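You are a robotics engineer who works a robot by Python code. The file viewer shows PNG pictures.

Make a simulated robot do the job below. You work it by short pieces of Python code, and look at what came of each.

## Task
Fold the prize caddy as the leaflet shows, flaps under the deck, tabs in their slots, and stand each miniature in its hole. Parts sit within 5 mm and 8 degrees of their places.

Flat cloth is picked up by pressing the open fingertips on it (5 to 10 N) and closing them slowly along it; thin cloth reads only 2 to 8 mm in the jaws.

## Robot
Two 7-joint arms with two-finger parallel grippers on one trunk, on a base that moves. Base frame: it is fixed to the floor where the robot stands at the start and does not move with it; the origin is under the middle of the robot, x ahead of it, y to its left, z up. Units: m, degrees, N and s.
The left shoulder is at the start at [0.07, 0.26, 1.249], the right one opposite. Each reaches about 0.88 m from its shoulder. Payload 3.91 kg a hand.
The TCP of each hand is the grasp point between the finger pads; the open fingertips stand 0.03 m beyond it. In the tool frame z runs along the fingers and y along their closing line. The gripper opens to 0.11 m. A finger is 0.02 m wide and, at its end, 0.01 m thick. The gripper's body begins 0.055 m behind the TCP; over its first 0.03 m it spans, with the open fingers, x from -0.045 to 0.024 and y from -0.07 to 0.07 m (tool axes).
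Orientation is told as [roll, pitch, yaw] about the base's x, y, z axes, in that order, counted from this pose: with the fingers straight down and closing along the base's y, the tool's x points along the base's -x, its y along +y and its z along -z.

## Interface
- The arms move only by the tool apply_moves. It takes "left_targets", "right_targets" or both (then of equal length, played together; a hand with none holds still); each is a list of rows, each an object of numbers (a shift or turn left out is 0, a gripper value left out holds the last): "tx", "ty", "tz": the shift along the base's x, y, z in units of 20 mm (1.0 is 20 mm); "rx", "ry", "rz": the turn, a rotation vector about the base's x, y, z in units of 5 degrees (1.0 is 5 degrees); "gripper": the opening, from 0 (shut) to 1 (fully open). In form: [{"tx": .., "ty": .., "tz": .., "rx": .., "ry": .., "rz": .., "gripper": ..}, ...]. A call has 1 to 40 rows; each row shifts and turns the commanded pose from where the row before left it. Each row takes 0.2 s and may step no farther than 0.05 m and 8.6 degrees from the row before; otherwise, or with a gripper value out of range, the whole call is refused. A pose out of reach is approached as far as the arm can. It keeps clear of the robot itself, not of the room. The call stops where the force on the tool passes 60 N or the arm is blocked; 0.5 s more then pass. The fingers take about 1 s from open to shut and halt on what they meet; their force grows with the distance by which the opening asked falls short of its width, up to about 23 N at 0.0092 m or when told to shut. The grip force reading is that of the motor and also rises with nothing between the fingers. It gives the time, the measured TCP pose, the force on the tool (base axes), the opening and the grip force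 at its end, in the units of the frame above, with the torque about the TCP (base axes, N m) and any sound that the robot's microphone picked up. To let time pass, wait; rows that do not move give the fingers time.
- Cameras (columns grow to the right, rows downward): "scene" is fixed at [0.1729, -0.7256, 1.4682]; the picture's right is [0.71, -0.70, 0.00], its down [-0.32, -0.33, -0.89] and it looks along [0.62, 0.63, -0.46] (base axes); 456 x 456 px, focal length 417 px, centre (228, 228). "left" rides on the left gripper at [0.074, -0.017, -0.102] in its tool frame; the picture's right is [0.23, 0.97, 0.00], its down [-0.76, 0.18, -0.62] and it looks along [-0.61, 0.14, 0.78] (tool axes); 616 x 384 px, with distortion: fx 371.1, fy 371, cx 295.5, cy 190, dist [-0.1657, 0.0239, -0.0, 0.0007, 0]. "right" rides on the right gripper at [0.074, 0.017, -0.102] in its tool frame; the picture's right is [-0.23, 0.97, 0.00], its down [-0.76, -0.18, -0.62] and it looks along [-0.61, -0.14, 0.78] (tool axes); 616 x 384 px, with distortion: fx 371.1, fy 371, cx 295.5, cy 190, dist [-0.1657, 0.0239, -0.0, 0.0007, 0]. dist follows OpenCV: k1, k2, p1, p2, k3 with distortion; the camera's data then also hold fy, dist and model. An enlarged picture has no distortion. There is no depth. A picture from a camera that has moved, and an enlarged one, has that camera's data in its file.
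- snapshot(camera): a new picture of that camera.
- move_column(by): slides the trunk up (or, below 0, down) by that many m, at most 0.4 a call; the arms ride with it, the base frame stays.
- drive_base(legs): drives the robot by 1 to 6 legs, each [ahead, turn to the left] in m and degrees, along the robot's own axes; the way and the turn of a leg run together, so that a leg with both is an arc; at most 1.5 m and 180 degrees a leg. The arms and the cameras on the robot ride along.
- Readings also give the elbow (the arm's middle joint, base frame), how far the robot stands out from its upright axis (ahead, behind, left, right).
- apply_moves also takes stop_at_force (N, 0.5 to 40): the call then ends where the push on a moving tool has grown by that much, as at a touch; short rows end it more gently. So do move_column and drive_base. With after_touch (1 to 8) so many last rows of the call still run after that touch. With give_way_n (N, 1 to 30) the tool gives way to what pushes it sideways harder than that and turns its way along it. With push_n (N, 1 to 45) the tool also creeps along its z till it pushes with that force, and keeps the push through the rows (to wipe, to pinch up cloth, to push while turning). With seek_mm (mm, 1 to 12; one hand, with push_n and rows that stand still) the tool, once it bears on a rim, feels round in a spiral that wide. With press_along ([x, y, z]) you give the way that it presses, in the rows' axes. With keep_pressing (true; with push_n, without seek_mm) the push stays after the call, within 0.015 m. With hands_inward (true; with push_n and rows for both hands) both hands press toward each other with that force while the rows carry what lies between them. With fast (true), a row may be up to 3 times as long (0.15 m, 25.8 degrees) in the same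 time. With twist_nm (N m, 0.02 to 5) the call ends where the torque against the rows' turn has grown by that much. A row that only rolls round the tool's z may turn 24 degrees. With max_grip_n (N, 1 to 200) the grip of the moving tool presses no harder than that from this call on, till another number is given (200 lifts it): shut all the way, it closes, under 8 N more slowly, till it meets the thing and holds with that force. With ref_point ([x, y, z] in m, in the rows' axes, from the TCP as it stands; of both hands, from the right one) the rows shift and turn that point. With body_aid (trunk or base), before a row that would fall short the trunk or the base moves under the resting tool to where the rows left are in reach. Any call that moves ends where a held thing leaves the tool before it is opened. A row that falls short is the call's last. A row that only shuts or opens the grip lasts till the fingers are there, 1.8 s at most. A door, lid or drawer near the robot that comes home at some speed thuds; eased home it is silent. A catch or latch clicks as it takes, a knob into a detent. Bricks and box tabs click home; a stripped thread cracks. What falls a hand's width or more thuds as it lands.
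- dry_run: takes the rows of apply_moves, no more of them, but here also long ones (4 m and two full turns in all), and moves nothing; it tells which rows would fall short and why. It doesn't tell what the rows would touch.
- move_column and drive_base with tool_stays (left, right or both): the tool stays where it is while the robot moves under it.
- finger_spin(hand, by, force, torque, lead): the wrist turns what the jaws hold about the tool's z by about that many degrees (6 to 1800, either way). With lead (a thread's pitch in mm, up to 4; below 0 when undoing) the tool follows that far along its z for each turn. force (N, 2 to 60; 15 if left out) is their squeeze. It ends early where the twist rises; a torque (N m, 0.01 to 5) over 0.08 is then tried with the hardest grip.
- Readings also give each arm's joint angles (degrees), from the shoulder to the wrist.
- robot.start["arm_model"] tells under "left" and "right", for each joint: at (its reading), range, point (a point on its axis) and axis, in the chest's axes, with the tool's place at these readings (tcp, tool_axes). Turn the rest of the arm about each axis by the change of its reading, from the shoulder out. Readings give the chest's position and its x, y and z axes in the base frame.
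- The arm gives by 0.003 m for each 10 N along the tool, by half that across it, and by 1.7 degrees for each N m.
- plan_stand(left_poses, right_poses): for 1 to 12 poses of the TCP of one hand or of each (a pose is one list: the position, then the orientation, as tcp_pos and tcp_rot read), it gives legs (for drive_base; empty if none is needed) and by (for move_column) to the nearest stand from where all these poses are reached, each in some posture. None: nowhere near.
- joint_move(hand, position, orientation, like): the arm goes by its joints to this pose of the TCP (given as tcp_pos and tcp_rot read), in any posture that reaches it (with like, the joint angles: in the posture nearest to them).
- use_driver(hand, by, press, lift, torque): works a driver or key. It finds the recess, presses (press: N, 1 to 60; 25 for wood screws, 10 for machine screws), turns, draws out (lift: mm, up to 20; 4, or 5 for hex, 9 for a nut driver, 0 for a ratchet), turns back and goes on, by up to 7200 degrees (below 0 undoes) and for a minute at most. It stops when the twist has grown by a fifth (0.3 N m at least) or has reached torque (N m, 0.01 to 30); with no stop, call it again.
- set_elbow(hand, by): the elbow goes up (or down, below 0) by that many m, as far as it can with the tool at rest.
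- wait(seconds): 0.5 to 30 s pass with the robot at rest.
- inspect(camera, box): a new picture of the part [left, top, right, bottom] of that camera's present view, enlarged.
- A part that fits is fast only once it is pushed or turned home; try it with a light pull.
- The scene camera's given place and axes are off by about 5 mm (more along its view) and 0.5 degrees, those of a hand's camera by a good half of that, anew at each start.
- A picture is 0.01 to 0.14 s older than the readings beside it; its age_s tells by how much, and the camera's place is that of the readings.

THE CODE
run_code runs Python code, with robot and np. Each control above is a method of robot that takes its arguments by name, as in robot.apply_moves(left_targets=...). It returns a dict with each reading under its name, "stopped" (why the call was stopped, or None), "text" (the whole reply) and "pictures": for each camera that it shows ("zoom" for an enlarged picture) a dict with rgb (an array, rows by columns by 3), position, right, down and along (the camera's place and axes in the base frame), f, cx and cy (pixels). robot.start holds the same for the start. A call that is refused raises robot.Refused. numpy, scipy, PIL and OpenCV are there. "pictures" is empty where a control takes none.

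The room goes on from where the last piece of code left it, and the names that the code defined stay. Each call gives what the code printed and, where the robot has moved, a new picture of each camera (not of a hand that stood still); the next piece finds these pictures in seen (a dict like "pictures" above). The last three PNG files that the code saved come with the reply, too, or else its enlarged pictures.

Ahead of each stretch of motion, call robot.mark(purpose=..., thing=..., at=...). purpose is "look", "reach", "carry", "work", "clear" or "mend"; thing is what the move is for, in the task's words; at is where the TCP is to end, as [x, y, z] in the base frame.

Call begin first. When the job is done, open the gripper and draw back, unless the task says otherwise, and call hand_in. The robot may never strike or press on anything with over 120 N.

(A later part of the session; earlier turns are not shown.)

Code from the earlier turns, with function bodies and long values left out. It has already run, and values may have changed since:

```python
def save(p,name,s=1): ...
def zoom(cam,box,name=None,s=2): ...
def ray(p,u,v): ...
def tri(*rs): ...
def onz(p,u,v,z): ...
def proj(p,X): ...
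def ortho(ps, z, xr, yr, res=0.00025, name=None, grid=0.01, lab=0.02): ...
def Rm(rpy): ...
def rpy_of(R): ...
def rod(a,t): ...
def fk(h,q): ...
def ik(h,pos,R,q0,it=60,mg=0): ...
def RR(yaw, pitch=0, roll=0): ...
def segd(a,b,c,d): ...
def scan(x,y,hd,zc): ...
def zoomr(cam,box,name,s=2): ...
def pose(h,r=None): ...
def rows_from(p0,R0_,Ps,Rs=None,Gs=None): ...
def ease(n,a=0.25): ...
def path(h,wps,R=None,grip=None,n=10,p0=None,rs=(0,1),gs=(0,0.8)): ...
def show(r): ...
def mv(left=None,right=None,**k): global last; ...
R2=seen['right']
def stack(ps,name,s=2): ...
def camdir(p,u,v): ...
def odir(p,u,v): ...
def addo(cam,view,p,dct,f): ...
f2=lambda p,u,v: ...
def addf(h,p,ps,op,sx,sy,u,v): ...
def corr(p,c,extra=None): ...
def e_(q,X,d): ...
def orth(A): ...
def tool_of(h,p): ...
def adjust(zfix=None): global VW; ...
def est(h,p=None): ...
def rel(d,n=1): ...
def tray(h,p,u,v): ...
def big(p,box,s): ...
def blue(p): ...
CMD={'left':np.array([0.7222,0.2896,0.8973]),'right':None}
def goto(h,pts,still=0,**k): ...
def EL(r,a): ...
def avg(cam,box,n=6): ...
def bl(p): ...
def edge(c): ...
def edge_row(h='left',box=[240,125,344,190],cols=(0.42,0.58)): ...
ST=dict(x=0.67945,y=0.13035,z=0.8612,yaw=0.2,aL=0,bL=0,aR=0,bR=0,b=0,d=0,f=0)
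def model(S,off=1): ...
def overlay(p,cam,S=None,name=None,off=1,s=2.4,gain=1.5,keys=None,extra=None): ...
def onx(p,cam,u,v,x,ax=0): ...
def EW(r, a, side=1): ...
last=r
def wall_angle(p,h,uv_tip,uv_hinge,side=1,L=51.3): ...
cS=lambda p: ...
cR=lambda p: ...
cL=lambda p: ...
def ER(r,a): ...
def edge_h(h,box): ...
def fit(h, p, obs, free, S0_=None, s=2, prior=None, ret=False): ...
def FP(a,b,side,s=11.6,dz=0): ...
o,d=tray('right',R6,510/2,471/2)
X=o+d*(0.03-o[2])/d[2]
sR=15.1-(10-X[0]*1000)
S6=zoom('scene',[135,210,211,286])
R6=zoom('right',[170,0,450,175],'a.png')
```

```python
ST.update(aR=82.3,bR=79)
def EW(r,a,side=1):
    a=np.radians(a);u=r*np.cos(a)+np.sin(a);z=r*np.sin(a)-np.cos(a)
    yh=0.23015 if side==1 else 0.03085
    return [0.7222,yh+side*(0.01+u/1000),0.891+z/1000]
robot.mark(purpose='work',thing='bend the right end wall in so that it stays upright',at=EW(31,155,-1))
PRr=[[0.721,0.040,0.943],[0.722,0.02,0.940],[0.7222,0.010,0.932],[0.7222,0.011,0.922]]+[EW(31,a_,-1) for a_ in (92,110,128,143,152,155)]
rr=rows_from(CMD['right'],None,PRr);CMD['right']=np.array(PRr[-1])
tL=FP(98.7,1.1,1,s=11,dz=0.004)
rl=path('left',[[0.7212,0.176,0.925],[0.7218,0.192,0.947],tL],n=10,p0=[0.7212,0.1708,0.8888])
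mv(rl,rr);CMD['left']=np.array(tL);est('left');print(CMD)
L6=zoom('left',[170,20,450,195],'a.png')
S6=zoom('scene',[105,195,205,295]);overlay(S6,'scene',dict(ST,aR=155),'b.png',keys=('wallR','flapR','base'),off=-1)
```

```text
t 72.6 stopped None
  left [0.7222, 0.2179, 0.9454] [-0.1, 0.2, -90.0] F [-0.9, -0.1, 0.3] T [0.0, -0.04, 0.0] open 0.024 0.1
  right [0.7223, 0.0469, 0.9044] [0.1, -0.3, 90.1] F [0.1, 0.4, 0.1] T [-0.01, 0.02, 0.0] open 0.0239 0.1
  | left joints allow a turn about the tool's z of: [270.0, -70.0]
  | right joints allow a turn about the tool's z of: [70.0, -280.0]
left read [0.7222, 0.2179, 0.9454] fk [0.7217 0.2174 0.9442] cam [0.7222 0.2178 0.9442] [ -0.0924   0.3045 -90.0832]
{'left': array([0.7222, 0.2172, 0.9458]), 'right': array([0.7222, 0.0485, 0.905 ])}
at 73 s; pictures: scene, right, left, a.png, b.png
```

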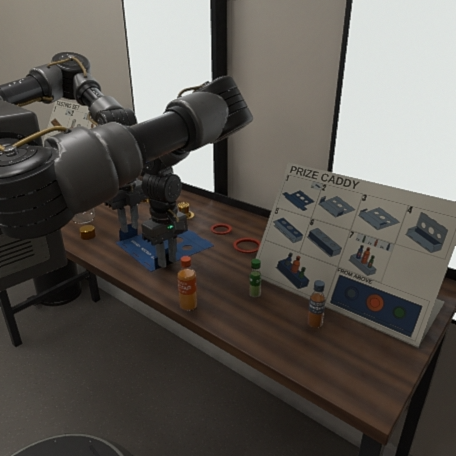

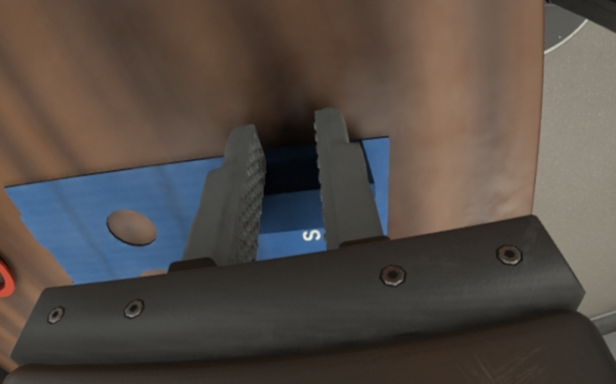

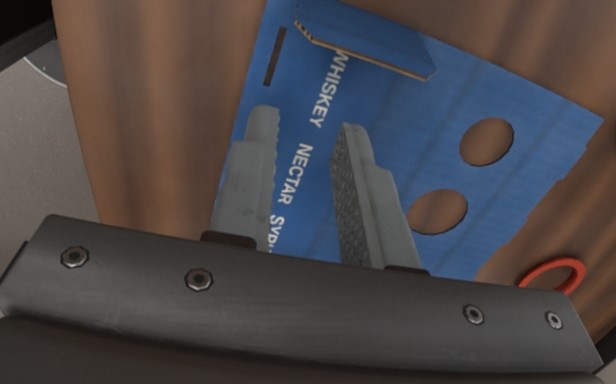

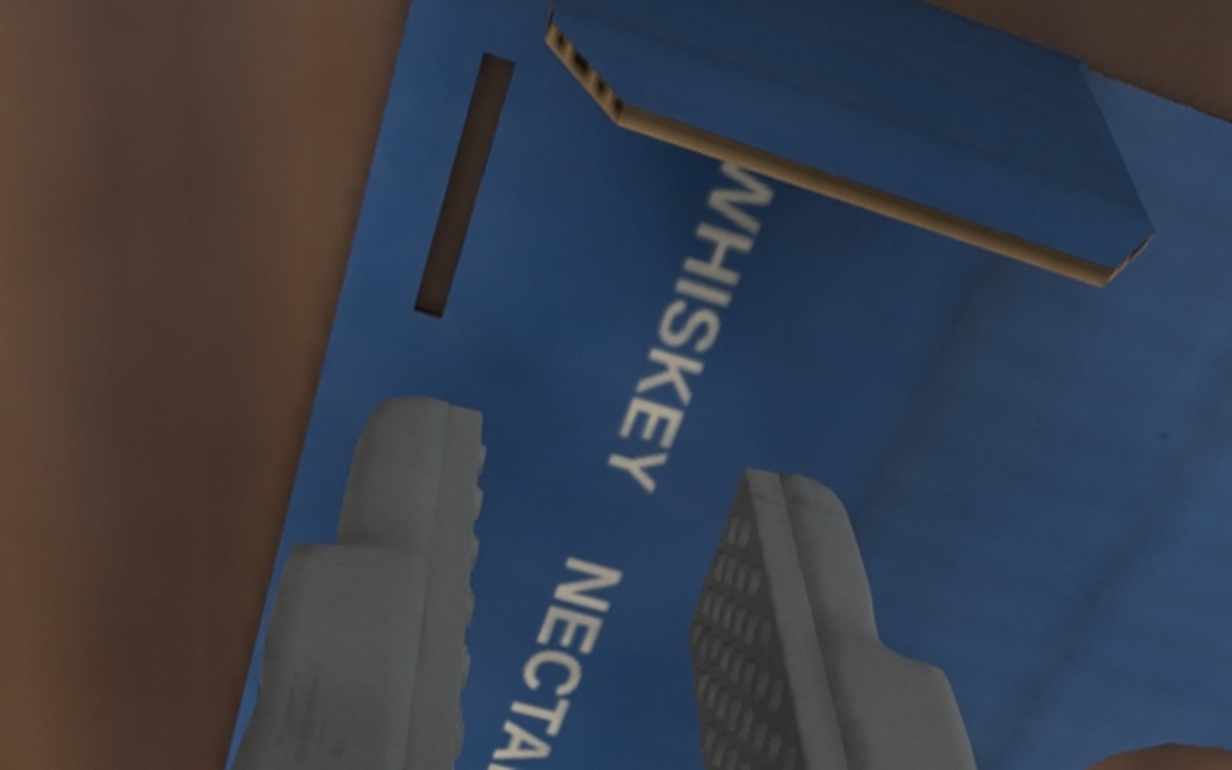

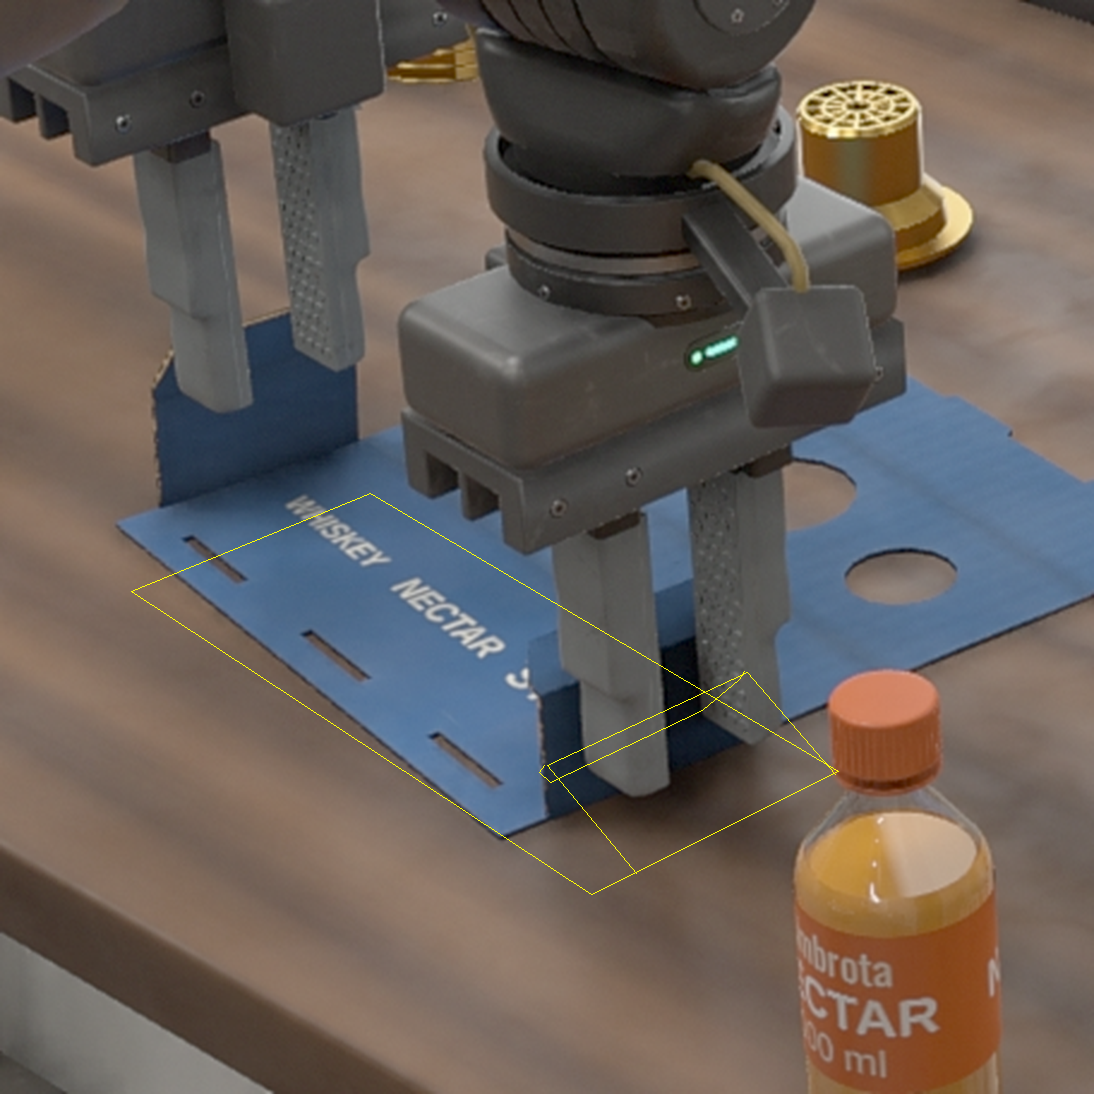

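```python
Sy,ex=fit('scene',S6,[('base',0,1,501,836),('base',1,1,117,524),('base',2,1,358,439)][:2]+[('slot0',2,1,441,732),('slot1',2,1,313,630)],['x','y','yaw'],s=2.4)
Sx,ex=fit('left',L6,[('slot2',1,1,484,52),('slot2',2,1,515,62),('slot2',0,1,414,311),('slot2',3,1,442,319),('flapL',2,-1,625,105),('flapL',3,-1,1114,268),('flapL',2,1,617,127),('flapL',3,1,1102,288),('flapL',4,-1,1155,231)],['x','y','yaw','aL'],Sy)
```

```text
{'x': 0.6877, 'y': 0.165, 'yaw': -4.8092} res [ 0.9  0.5  0.4 -0.3 -0.8 -0.2 -0.6 -0.1] camoff [-0. -0. -0.]
{'x': 0.6882, 'y': 0.1661, 'yaw': -4.8791, 'aL': 98.8263} res [ 0.9  0.3  0.8  0.8  0.2 -0.3  0.4  0.3 -1.  -0.9 -0.9  1.4 -0.9 -1.
 -1.3  0.3  2.6 -0.5] camoff [-0.   0.1 -0.1]
  tcp by card [0.7223 0.2178 0.9443]
at 73 s; pictures: none, as the robot has not moved
```

```python
ST.update(x=0.688,y=0.1657,yaw=-4.85)
robot.mark(purpose='mend',thing='slide the blank back and hold it',at=[0.717,0.1735,0.892])
rl=path('left',[[0.7346,0.2069,0.896]],RR(-94.85),n=5,p0=[0.7222,0.2178,0.9445])
mv(rl)
mv(left=[{}]*3,push_n=6)
u=np.diff(np.r_[0,ease(7)])
rows=[dict(tx=-0.0176/0.02*k,ty=-0.0334/0.02*k,rz=4.85/5*k) for k in u]
mv(left=rows,push_n=6,keep_pressing=True)
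L6=zoom('left',[170,0,450,175],'a.png')
S6=zoom('scene',[105,195,205,295]);overlay(S6,'scene',dict(ST,x=0.674,y=0.1285,yaw=0,aR=155),'b.png',keys=('wallR','flapR','base'),off=-1)
```

```text
t 74.0 stopped None
  left [0.7346, 0.2078, 0.8957] [-0.2, 0.0, -94.6] F [0.7, -0.1, -0.2] T [-0.02, 0.01, 0.0] open 0.024 0.0
  right [0.7226, 0.0469, 0.9043] [0.1, -0.3, 90.1] F [0.7, 0.1, -1.7] T [0.01, 0.02, -0.05] open 0.0239 0.0
  | left joints allow a turn about the tool's z of: [270.0, -80.0]
t 74.9 stopped None
  left [0.7347, 0.2072, 0.8913] [-0.1, 0.0, -94.5] F [0.1, -0.4, 5.4] T [0.05, -0.02, 0.01] open 0.0237 0.1
  right [0.7223, 0.0468, 0.9046] [0.1, -0.3, 90.1] F [0.4, 0.3, -0.2] T [-0.02, -0.01, -0.01] open 0.0239 0.0
  | left_mean force: [-0.18, 0.4, 0.66]
  | right_mean force: [0.06, -0.11, 0.1]
  | left joints allow a turn about the tool's z of: [260.0, -80.0]
t 76.7 stopped None
  left [0.717, 0.175, 0.8917] [0.1, 0.0, -90.0] F [1.6, 2.5, 5.3] T [0.05, -0.08, 0.0] open 0.0242 0.3
  right [0.722, 0.0469, 0.9047] [0.1, -0.3, 90.1] F [-0.2, -1.4, 0.0] T [-0.02, -0.04, 0.0] open 0.0239 0.0
  | left_still pressing with: 6
  | left joints allow a turn about the tool's z of: [280.0, -70.0]
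at 77 s; pictures: scene, left, a.png, b.png
```

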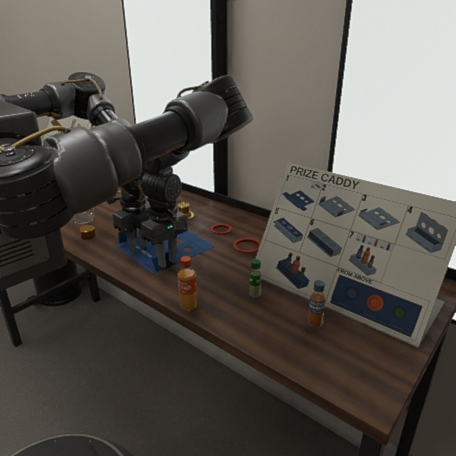

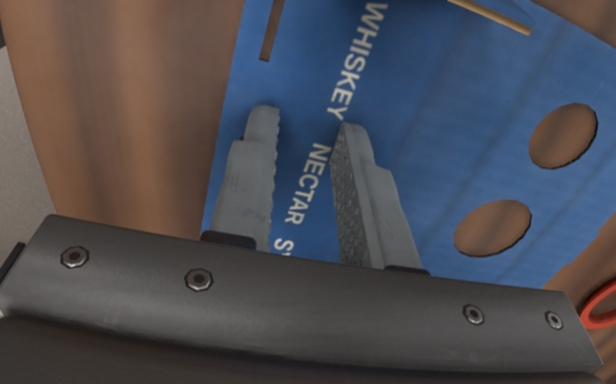

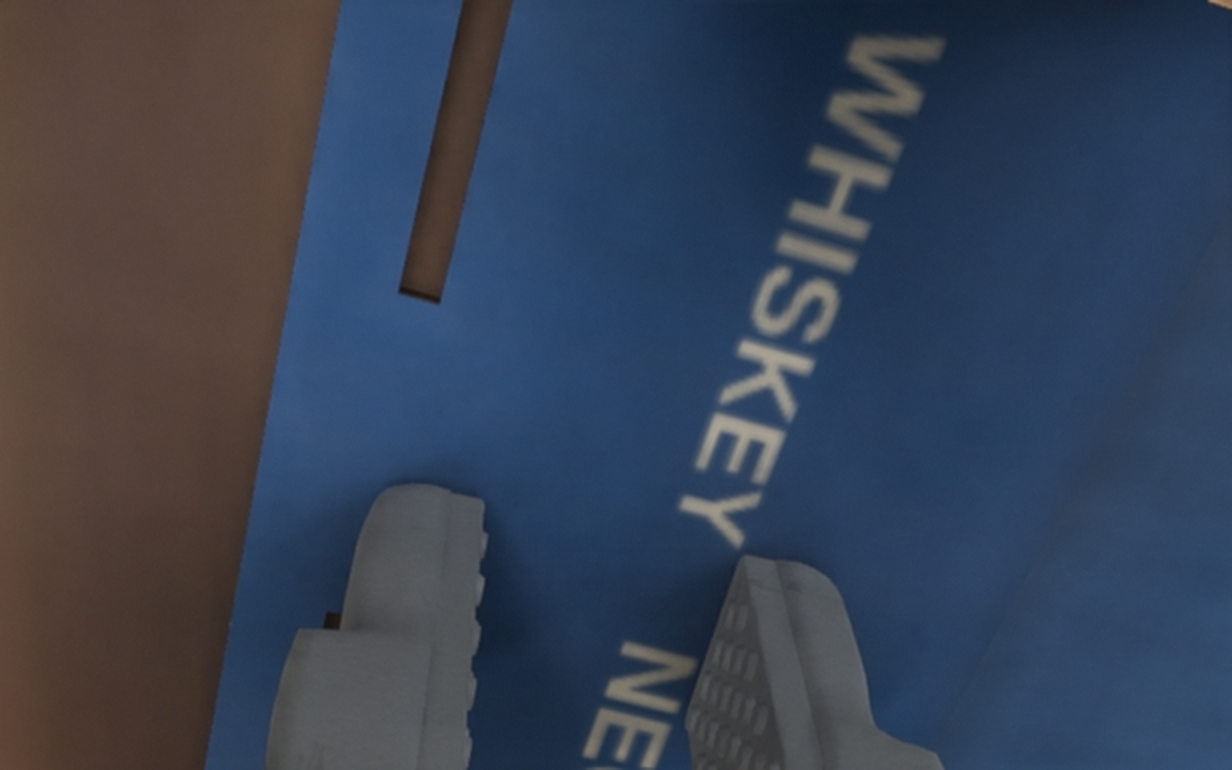

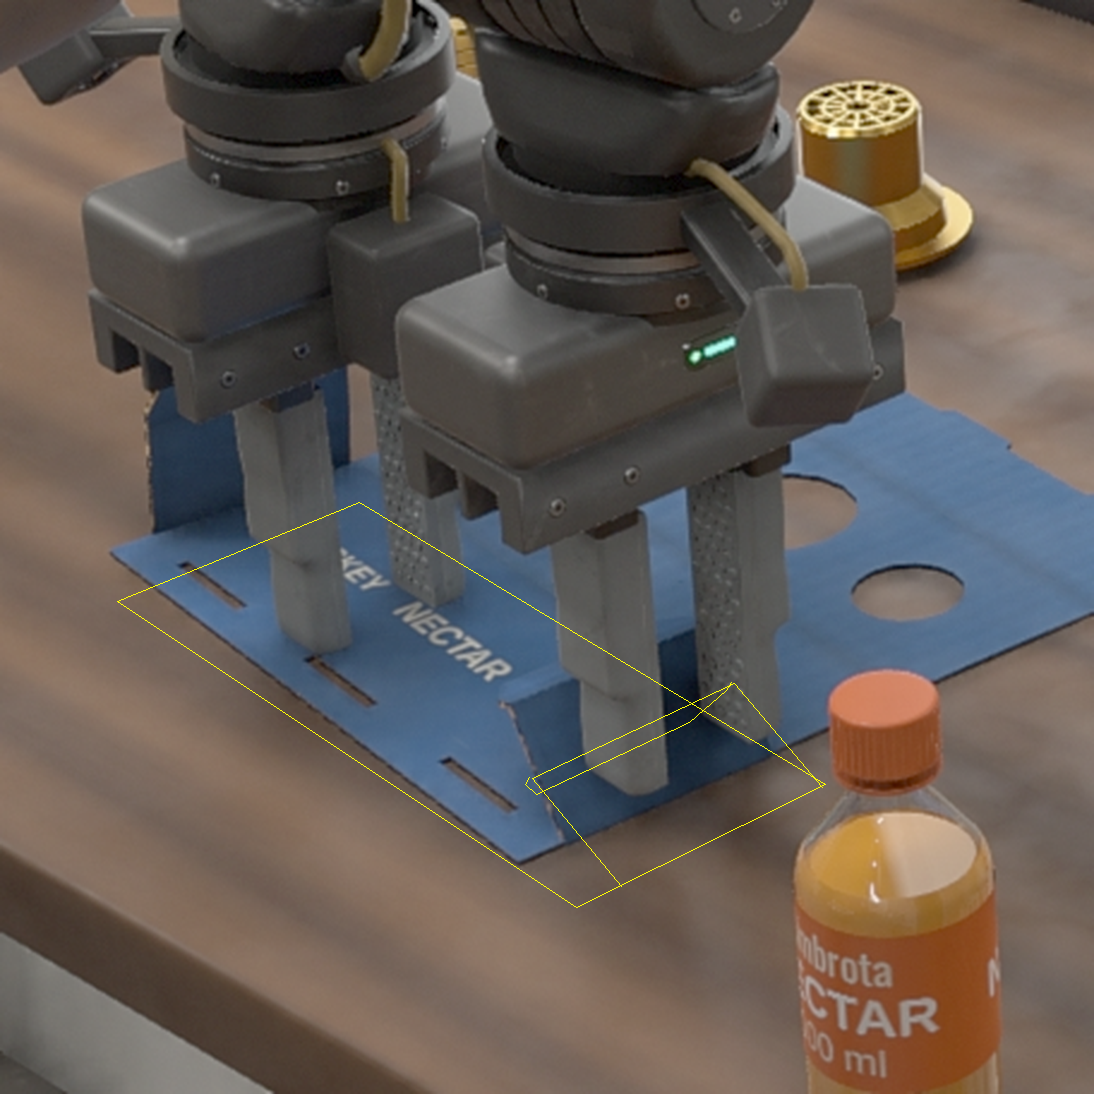

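```python
Sy,ex=fit('scene',S6,[('base',0,1,520,860),('base',1,1,109,551),('slot0',2,1,453,757),('slot2',2,1,190,561)],['x','y','yaw'],s=2.4)
ST.update({k:Sy[k] for k in ('x','y','yaw')})
dx,dy=0.672-ST['x'],0.133-ST['y'];print(dx,dy)
u=np.diff(np.r_[0,ease(6)])
rows=[{}]*2+[dict(tx=dx/0.02*k,ty=dy/0.02*k) for k in u]
print(robot.dry_run(left_targets=rows)['text'])
robot.mark(purpose='mend',thing='slide the blank back and hold it',at=[0.717+dx,0.1745+dy,0.892])
mv(left=rows,push_n=13,keep_pressing=True)
R6=zoom('right',[170,20,450,195],'a.png')
S6=zoom('scene',[105,195,205,295]);overlay(S6,'scene',dict(ST,x=0.672,y=0.133,aR=153),'b.png',keys=('wallR','flapR','base'),off=-1)
```

```text
{'x': 0.6816, 'y': 0.1534, 'yaw': -3.0244} res [ 1.1  1.   1.3 -0.4 -1.3 -0.9 -1.2  0.2] camoff [-0. -0. -0.]
-0.009625580766628672 -0.020380458669567975
every row is in reach
t 78.8 stopped None
  left [0.708, 0.1555, 0.8926] [0.1, 0.1, -89.9] F [0.1, 6.5, 12.7] T [0.18, 0.04, -0.03] open 0.0241 0.1
  right [0.7219, 0.0472, 0.9048] [0.1, -0.3, 90.1] F [-0.5, -0.7, 0.2] T [-0.03, -0.01, -0.05] open 0.0239 0.0
  | left_still pressing with: 13
  | left joints allow a turn about the tool's z of: [280.0, -70.0]
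at 79 s; pictures: scene, left, a.png, b.png
```

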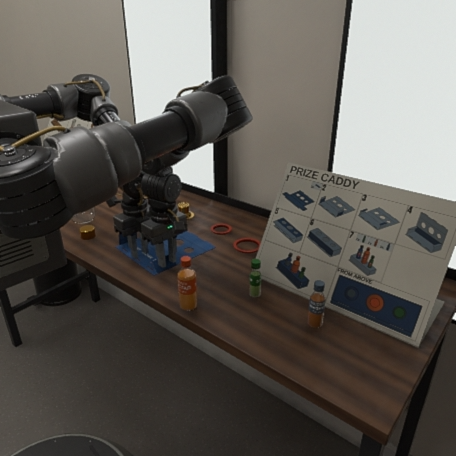

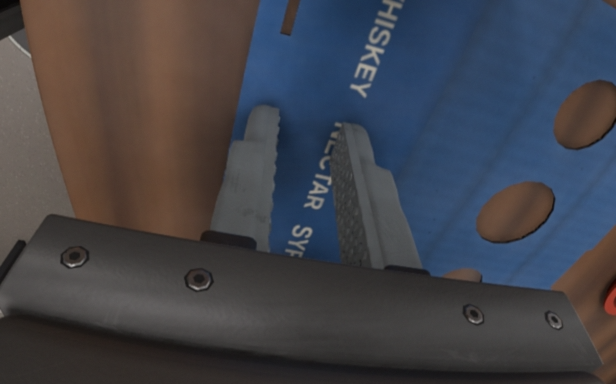

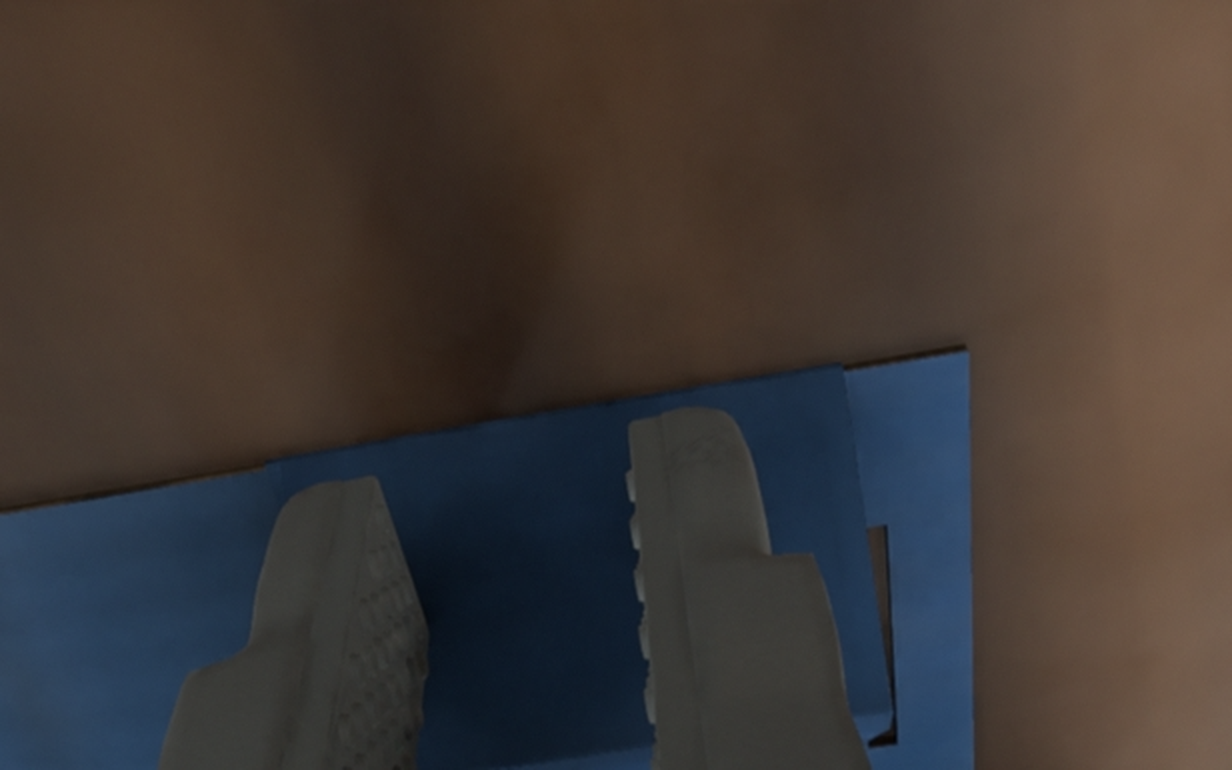

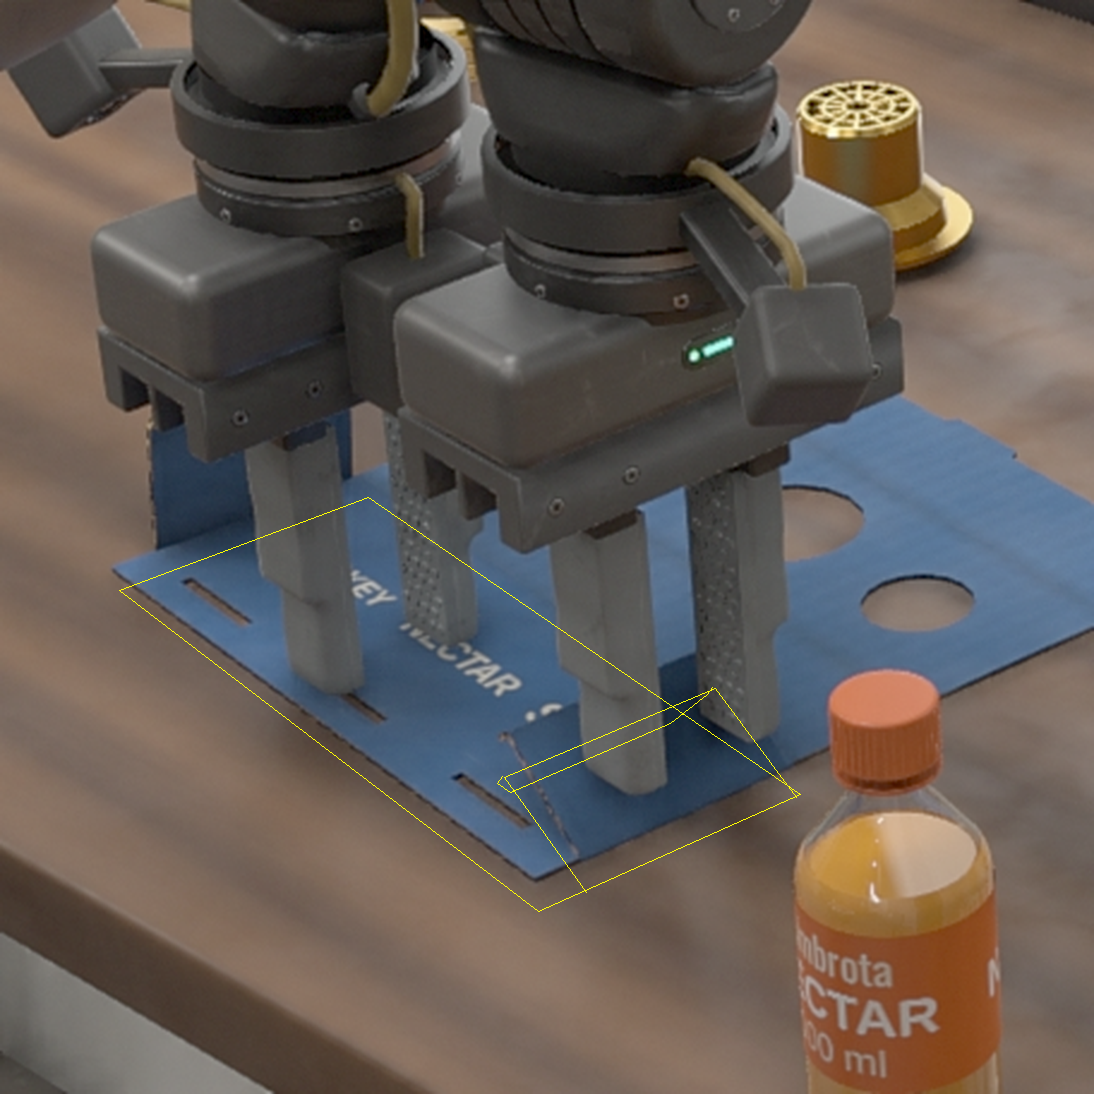

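```python
Sy,ex=fit('scene',S6,[('base',0,1,537,878),('base',1,1,113,570),('slot0',2,1,465,773),('slot2',2,1,194,579)],['x','y','yaw'],s=2.4)
ST.update({k:Sy[k] for k in ('x','y','yaw')})
Sx,ex=fit('right',R6,[('base',0,1,967,351),('slot0',0,1,887,525),('slot0',1,1,897,744),('wallR',1,-1,891,712),('wallR',3,1,266,467)][:4],['x','y','yaw','aR'],dict(ST,aR=135))
def W(xl,yl,zl=0,S=None):
    S=S or ST;return rod(np.array([0,0,1.]),np.radians(S['yaw']))@(np.array([xl,yl,zl],float)/1000)+[S['x'],S['y'],S['z']]
def Lc(p,S=None):
    S=S or ST;return 1000*rod(np.array([0,0,1.]),-np.radians(S['yaw']))@(np.array(p)-[S['x'],S['y'],S['z']])
print(Lc(last['right_tcp_pos']),Lc(last['left_tcp_pos']))
```

```text
{'x': 0.6785, 'y': 0.1444, 'yaw': -2.2107} res [ 0.9  0.9  0.4 -1.5 -0.4  0.5 -1.  -0.4] camoff [-0. -0. -0.]
{'x': 0.6782, 'y': 0.1453, 'yaw': -2.3911, 'aR': 143.5276} res [ 0.4  0.2 -0.6 -0.8  0.3  0.1  0.   0.5] camoff [ 0.   0.1 -0.1]
  tcp by card [0.7214 0.0487 0.9055]
[ 47.0961 -95.4598  43.8   ] [29.0289 12.2234 31.6   ]
at 79 s; pictures: none, as the robot has not moved
```

```python
ST.update(x=0.6784,y=0.1449,yaw=-2.3)
def EW(r,a,side=1):
    a=np.radians(a);u=r*np.cos(a)+np.sin(a);z=r*np.sin(a)-np.cos(a)
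    return W(43,side*(99.65+10+u),30+z)
def FP(a,b,side,s=11.6,dz=0):
    a=np.radians(a);f=a+np.radians(b)
    C=36.2*np.array([np.cos(a),np.sin(a)])+np.array([np.sin(f),-np.cos(f)])
    T=C+15.1*np.array([np.cos(f),np.sin(f)])+[15.1-s,0] if f<=np.pi else C+s*np.array([np.cos(f),np.sin(f)])
    return W(43,side*(99.65+T[0]-10),30+T[1]+1000*dz)
robot.mark(purpose='work',thing='bend the right end wall in so that it stays upright',at=[0.722,0.054,0.902])
mv(right=rel([0,0.0055,-0.0035],2));CMD['right']=np.array([0.7217,0.0535,0.9017]);tR0=last['time']
tL=FP(98.7,1.1,1,s=11,dz=0.004)
robot.mark(purpose='reach',thing='top edge of the left flap',at=list(map(float,tL)))
rl=path('left',[[0.708,0.1565,0.895],[0.712,0.172,0.928],[0.72,0.203,0.947],tL],RR(-90+ST['yaw']),n=8,p0=[0.7075,0.153,0.888],rs=(0.15,1))
mv(rl+[{}]);CMD['left']=np.array(tL);est('left');print(CMD)
L6=zoom('left',[170,20,450,195],'a.png')
S6=zoom('scene',[105,195,205,295]);overlay(S6,'scene',dict(ST,aR=156),'b.png',keys=('wallR','flapR','base'),off=-1)
```

```text
t 79.4 stopped None
  left [0.708, 0.1554, 0.8926] [0.0, 0.1, -89.9] F [1.2, 5.3, 12.2] T [0.15, 0.04, 0.05] open 0.0241 0.1
  right [0.7206, 0.0537, 0.9011] [0.0, -0.3, 90.0] F [-0.1, -0.3, 0.5] T [-0.02, -0.05, -0.02] open 0.0239 0.1
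  | left_still pressing with: 13
  | right joints allow a turn about the tool's z of: [70.0, -170.0]
t 81.7 stopped None
  left [0.7246, 0.2302, 0.945] [0.0, -0.4, -92.5] F [0.0, -0.2, -0.1] T [-0.02, 0.01, -0.04] open 0.0241 0.0
  right [0.7224, 0.0543, 0.9007] [0.0, -0.4, 90.1] F [1.0, 0.7, 0.5] T [-0.02, 0.02, -0.03] open 0.0239 0.1
  | left joints allow a turn about the tool's z of: [270.0, -80.0]
left read [0.7246, 0.2302, 0.945] fk [0.7244 0.2301 0.9461] cam [0.7245 0.23   0.945 ] [  0.064   -0.4114 -92.5286]
{'left': array([0.7248, 0.2298, 0.9458]), 'right': array([0.7217, 0.0535, 0.9017])}
at 82 s; pictures: scene, right, left, a.png, b.png
```

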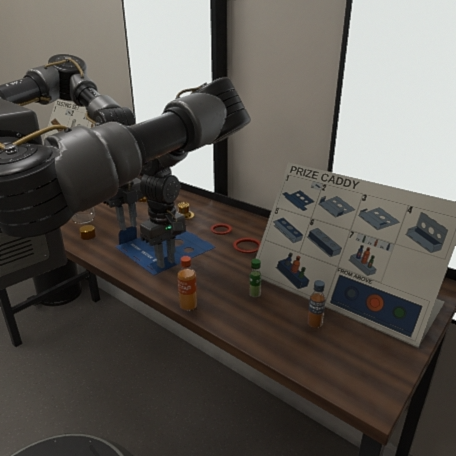

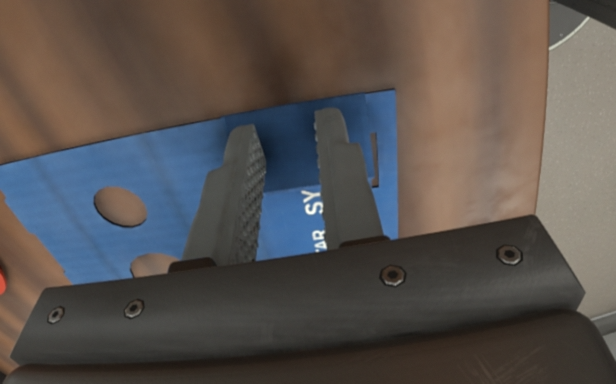

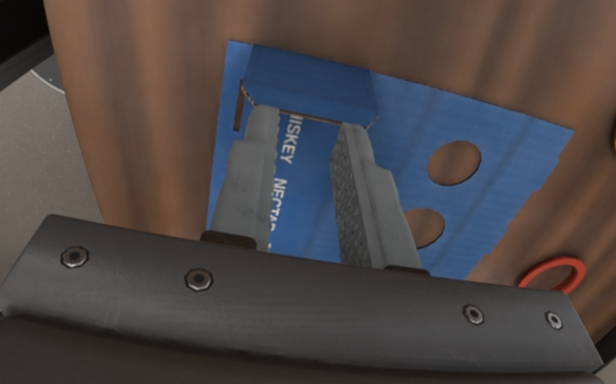

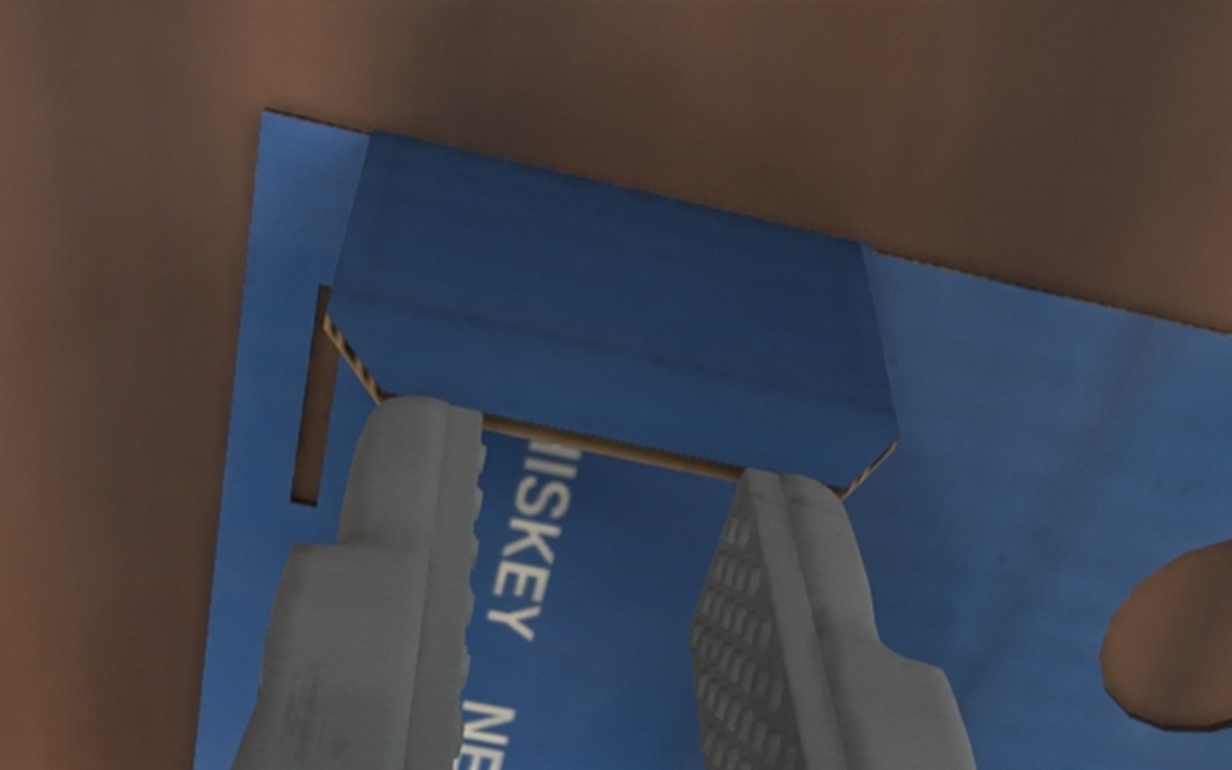

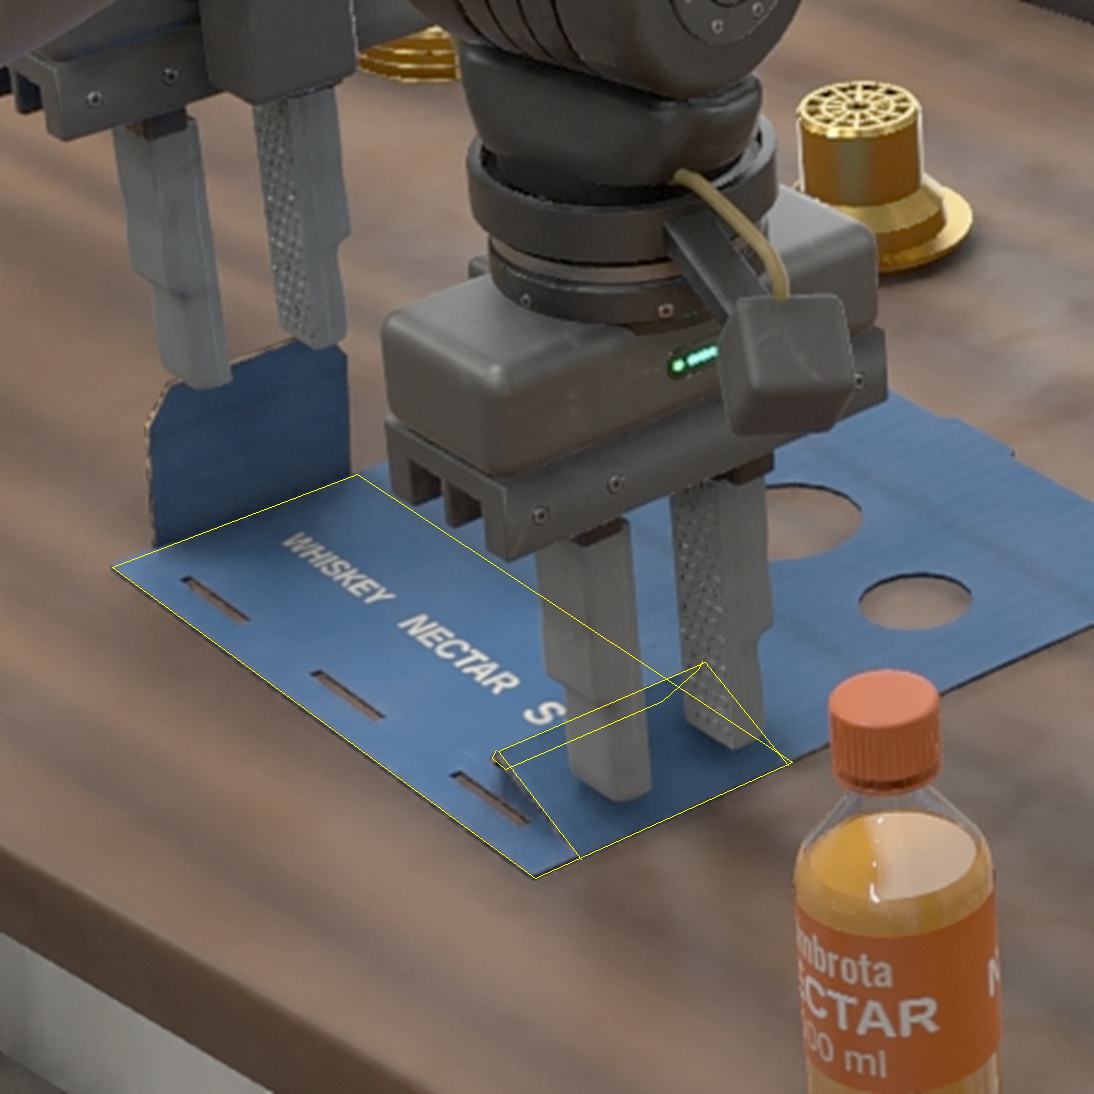

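```python
Sx,ex=fit('left',L6,[('base',1,1,263,111),('slot2',1,1,319,284),('slot2',0,1,291,502),('slot2',3,1,317,507),('flapL',2,-1,383,392),('flapL',3,-1,843,490),('flapL',4,-1,900,434),('flapL',1,-1,327,311)],['x','y','yaw','aL'])
t,R=tool_of('left',corr(L6,ex));print(Lc(t,Sx),Lc(FP(Sx['aL'],1.1,1,s=11)))
CMD['left']=W(*Lc(t,Sx));sL=11.0
robot.mark(purpose='work',thing='fold the left flap in',at=list(map(float,FP(68,150,1,sL))))
goto('left',[FP(Sx['aL'],1.1,1,sL,0.0005),FP(Sx['aL'],1.1,1,sL,-0.001),FP(94,1,1,sL,-0.0013),FP(87,2,1,sL,-0.002),FP(80,5,1,sL,-0.0033),FP(74,8,1,sL,-0.0046),FP(73,8,1,sL,-0.0055)],still=1)
L6=zoom('left',[170,20,450,195],'a.png')
S6=zoom('scene',[95,195,171,271]);overlay(S6,'scene',dict(ST,aL=60,bL=58),'b.png',keys=('wallL','flapL','base'))
```

```text
{'x': 0.679, 'y': 0.1466, 'yaw': -2.405, 'aL': 98.6452} res [ 0.1  0.5  0.6 -0.8 -1.  -0.4 -0.5 -0.2 -0.2  0.4  1.4 -1.4  0.4  1.
 -1.   0.9] camoff [-0.   0.5 -0.6]
  tcp by card [0.7245 0.23   0.9457]
[41.9477 85.1974 84.7364] [43.     86.7382 80.8401]
t 83.6 stopped None
  left [0.7271, 0.2532, 0.9351] [-0.1, -0.2, -92.6] F [-1.3, 1.6, 3.4] T [0.07, 0.02, -0.04] open 0.0244 0.4
  right [0.7222, 0.0544, 0.9009] [0.0, -0.4, 90.1] F [1.0, 0.2, 0.7] T [-0.01, -0.01, 0.02] open 0.0239 0.1
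  | left joints allow a turn about the tool's z of: [260.0, -80.0]
at 84 s; pictures: scene, left, a.png, b.png
```

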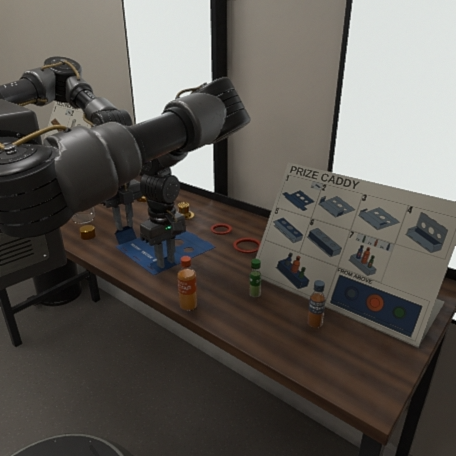

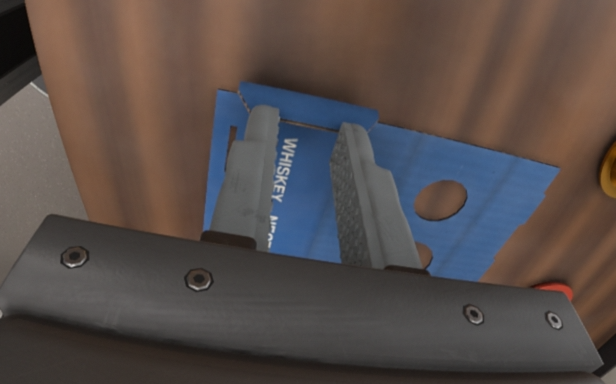

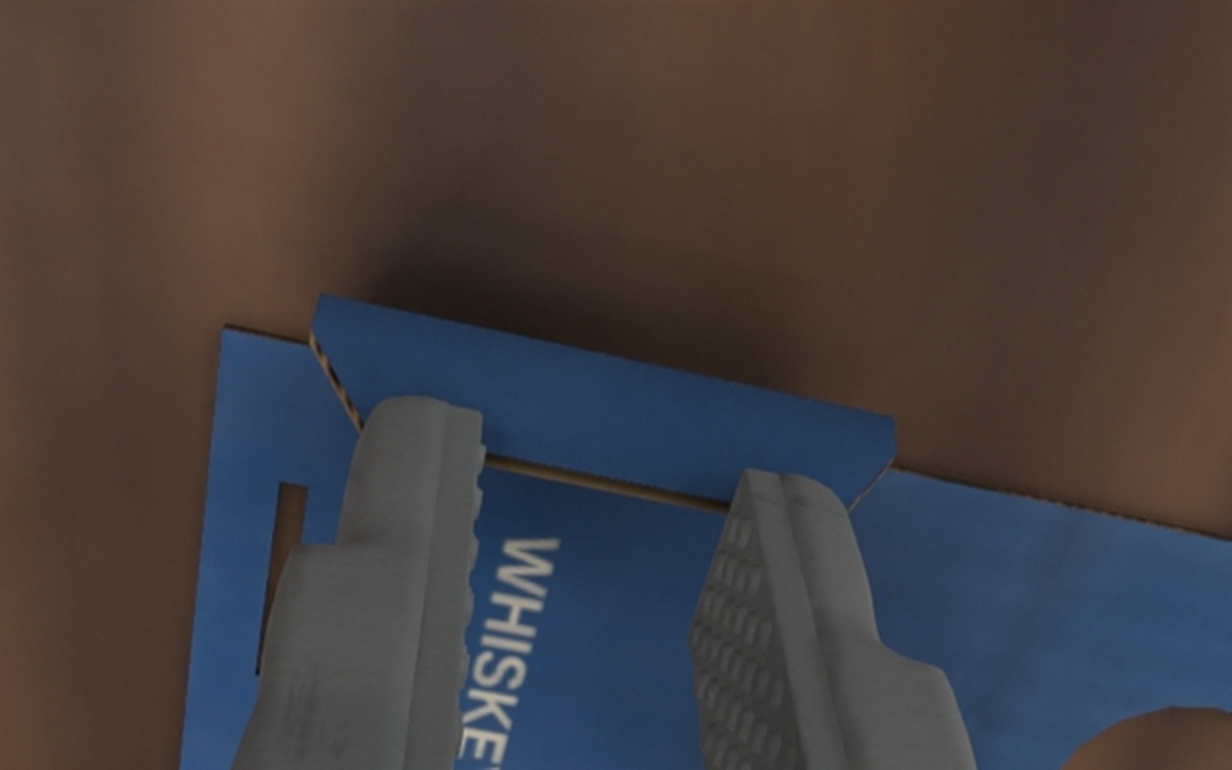

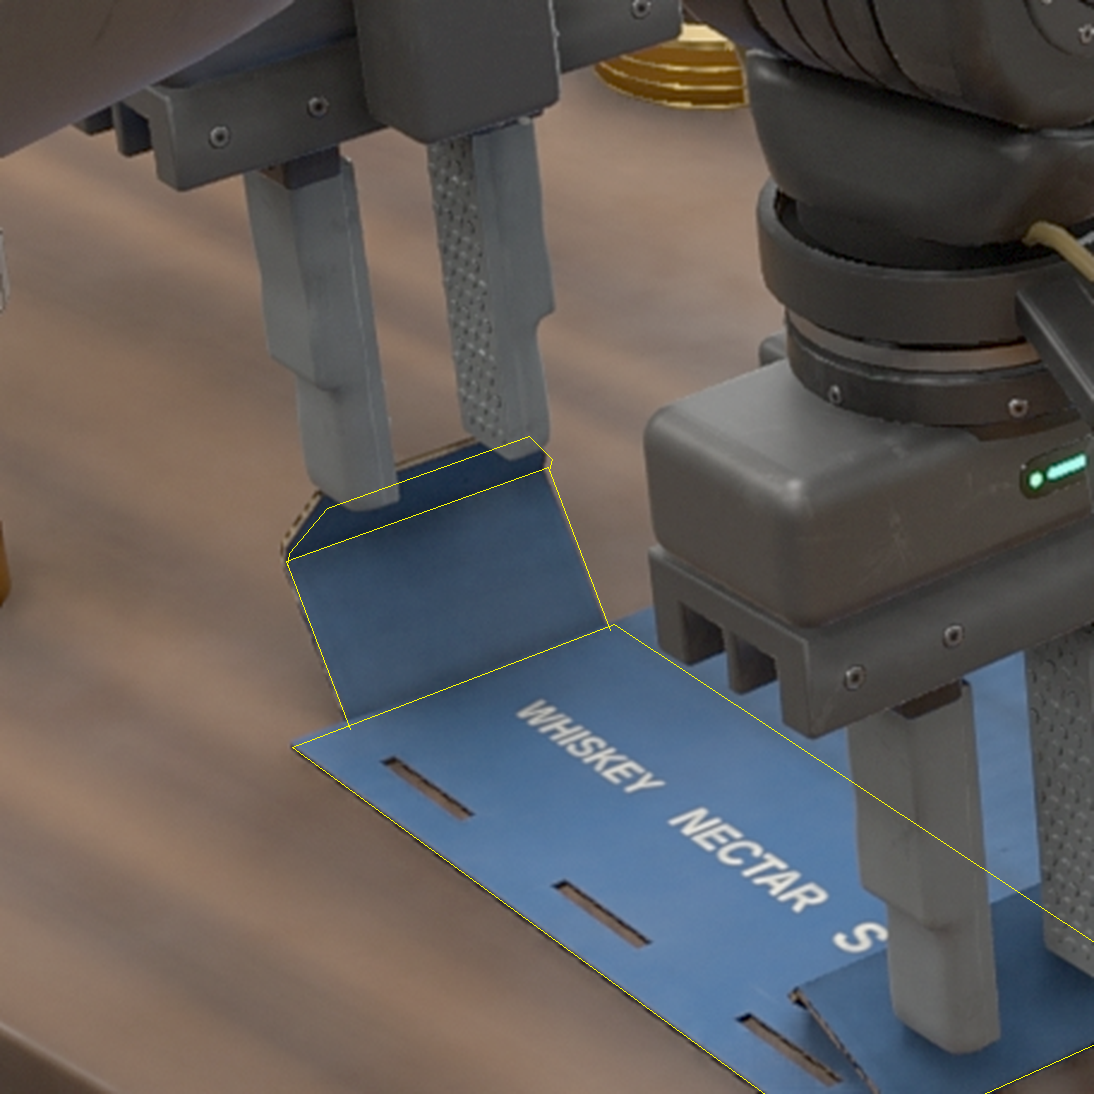

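```python
o,d=tray('left',L6,610/2,476/2);X=o+d*(0.03-o[2])/d[2];sL=15.1-(10-X[0]*1000);print(sL,Lc(FP(60,52,1,sL)),Lc(CMD['left']))
goto('left',[FP(a_,b_,1,sL,-0.0005) for a_,b_ in [(61,68),(63,86),(65,103),(66,119),(66,133),(65,144),(63,152)]],still=4)
L6=zoom('left',[170,20,450,195])
S5=zoom('scene',[95,195,171,271]);overlay(S5,'scene',dict(ST,aL=63,bL=152),'c.png',keys=('wallL','flapL','base'))
robot.mark(purpose='clear',thing='left flap',at=list(map(float,W(43,76,84))))
goto('left',[FP(a_,b_,1,13,0) for a_,b_ in [(68,141),(78,120),(87,95)]]+[W(43,78,75),W(43,76,84)],still=1)
L7=zoom('left',[170,0,450,175]);stack([L6,L7],'a.png')
S6=zoom('scene',[95,195,171,271]);overlay(S6,'scene',dict(ST,aL=90,bL=80),'b.png',keys=('wallL','flapL','base'))
```

```text
10.963842908386873 [ 43.     107.1568  75.7252] [ 43.     107.6837  73.8759]
t 86.0 stopped None
  left [0.7267, 0.2419, 0.9177] [-0.1, -0.3, -92.5] F [-0.7, -0.1, 1.2] T [0.02, -0.01, 0.01] open 0.0239 0.1
  right [0.7225, 0.0543, 0.901] [0.0, -0.4, 90.1] F [-0.3, -0.7, 1.1] T [0.01, 0.02, -0.02] open 0.0239 0.0
  | left_mean force: [0.22, 0.44, 1.39]
  | right_mean force: [-0.07, -0.47, 0.64]
  | left joints allow a turn about the tool's z of: [270.0, -80.0]
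t 87.6 stopped None
  left [0.7252, 0.2222, 0.945] [-0.1, -0.4, -92.5] F [0.7, -0.3, 0.1] T [0.02, -0.01, 0.02] open 0.0239 0.1
  right [0.7225, 0.0543, 0.9009] [0.0, -0.4, 90.1] F [-0.9, 0.5, 0.5] T [-0.02, 0.0, 0.01] open 0.0239 0.1
  | left joints allow a turn about the tool's z of: [270.0, -80.0]
at 88 s; pictures: scene, left, c.png, a.png, b.png
```

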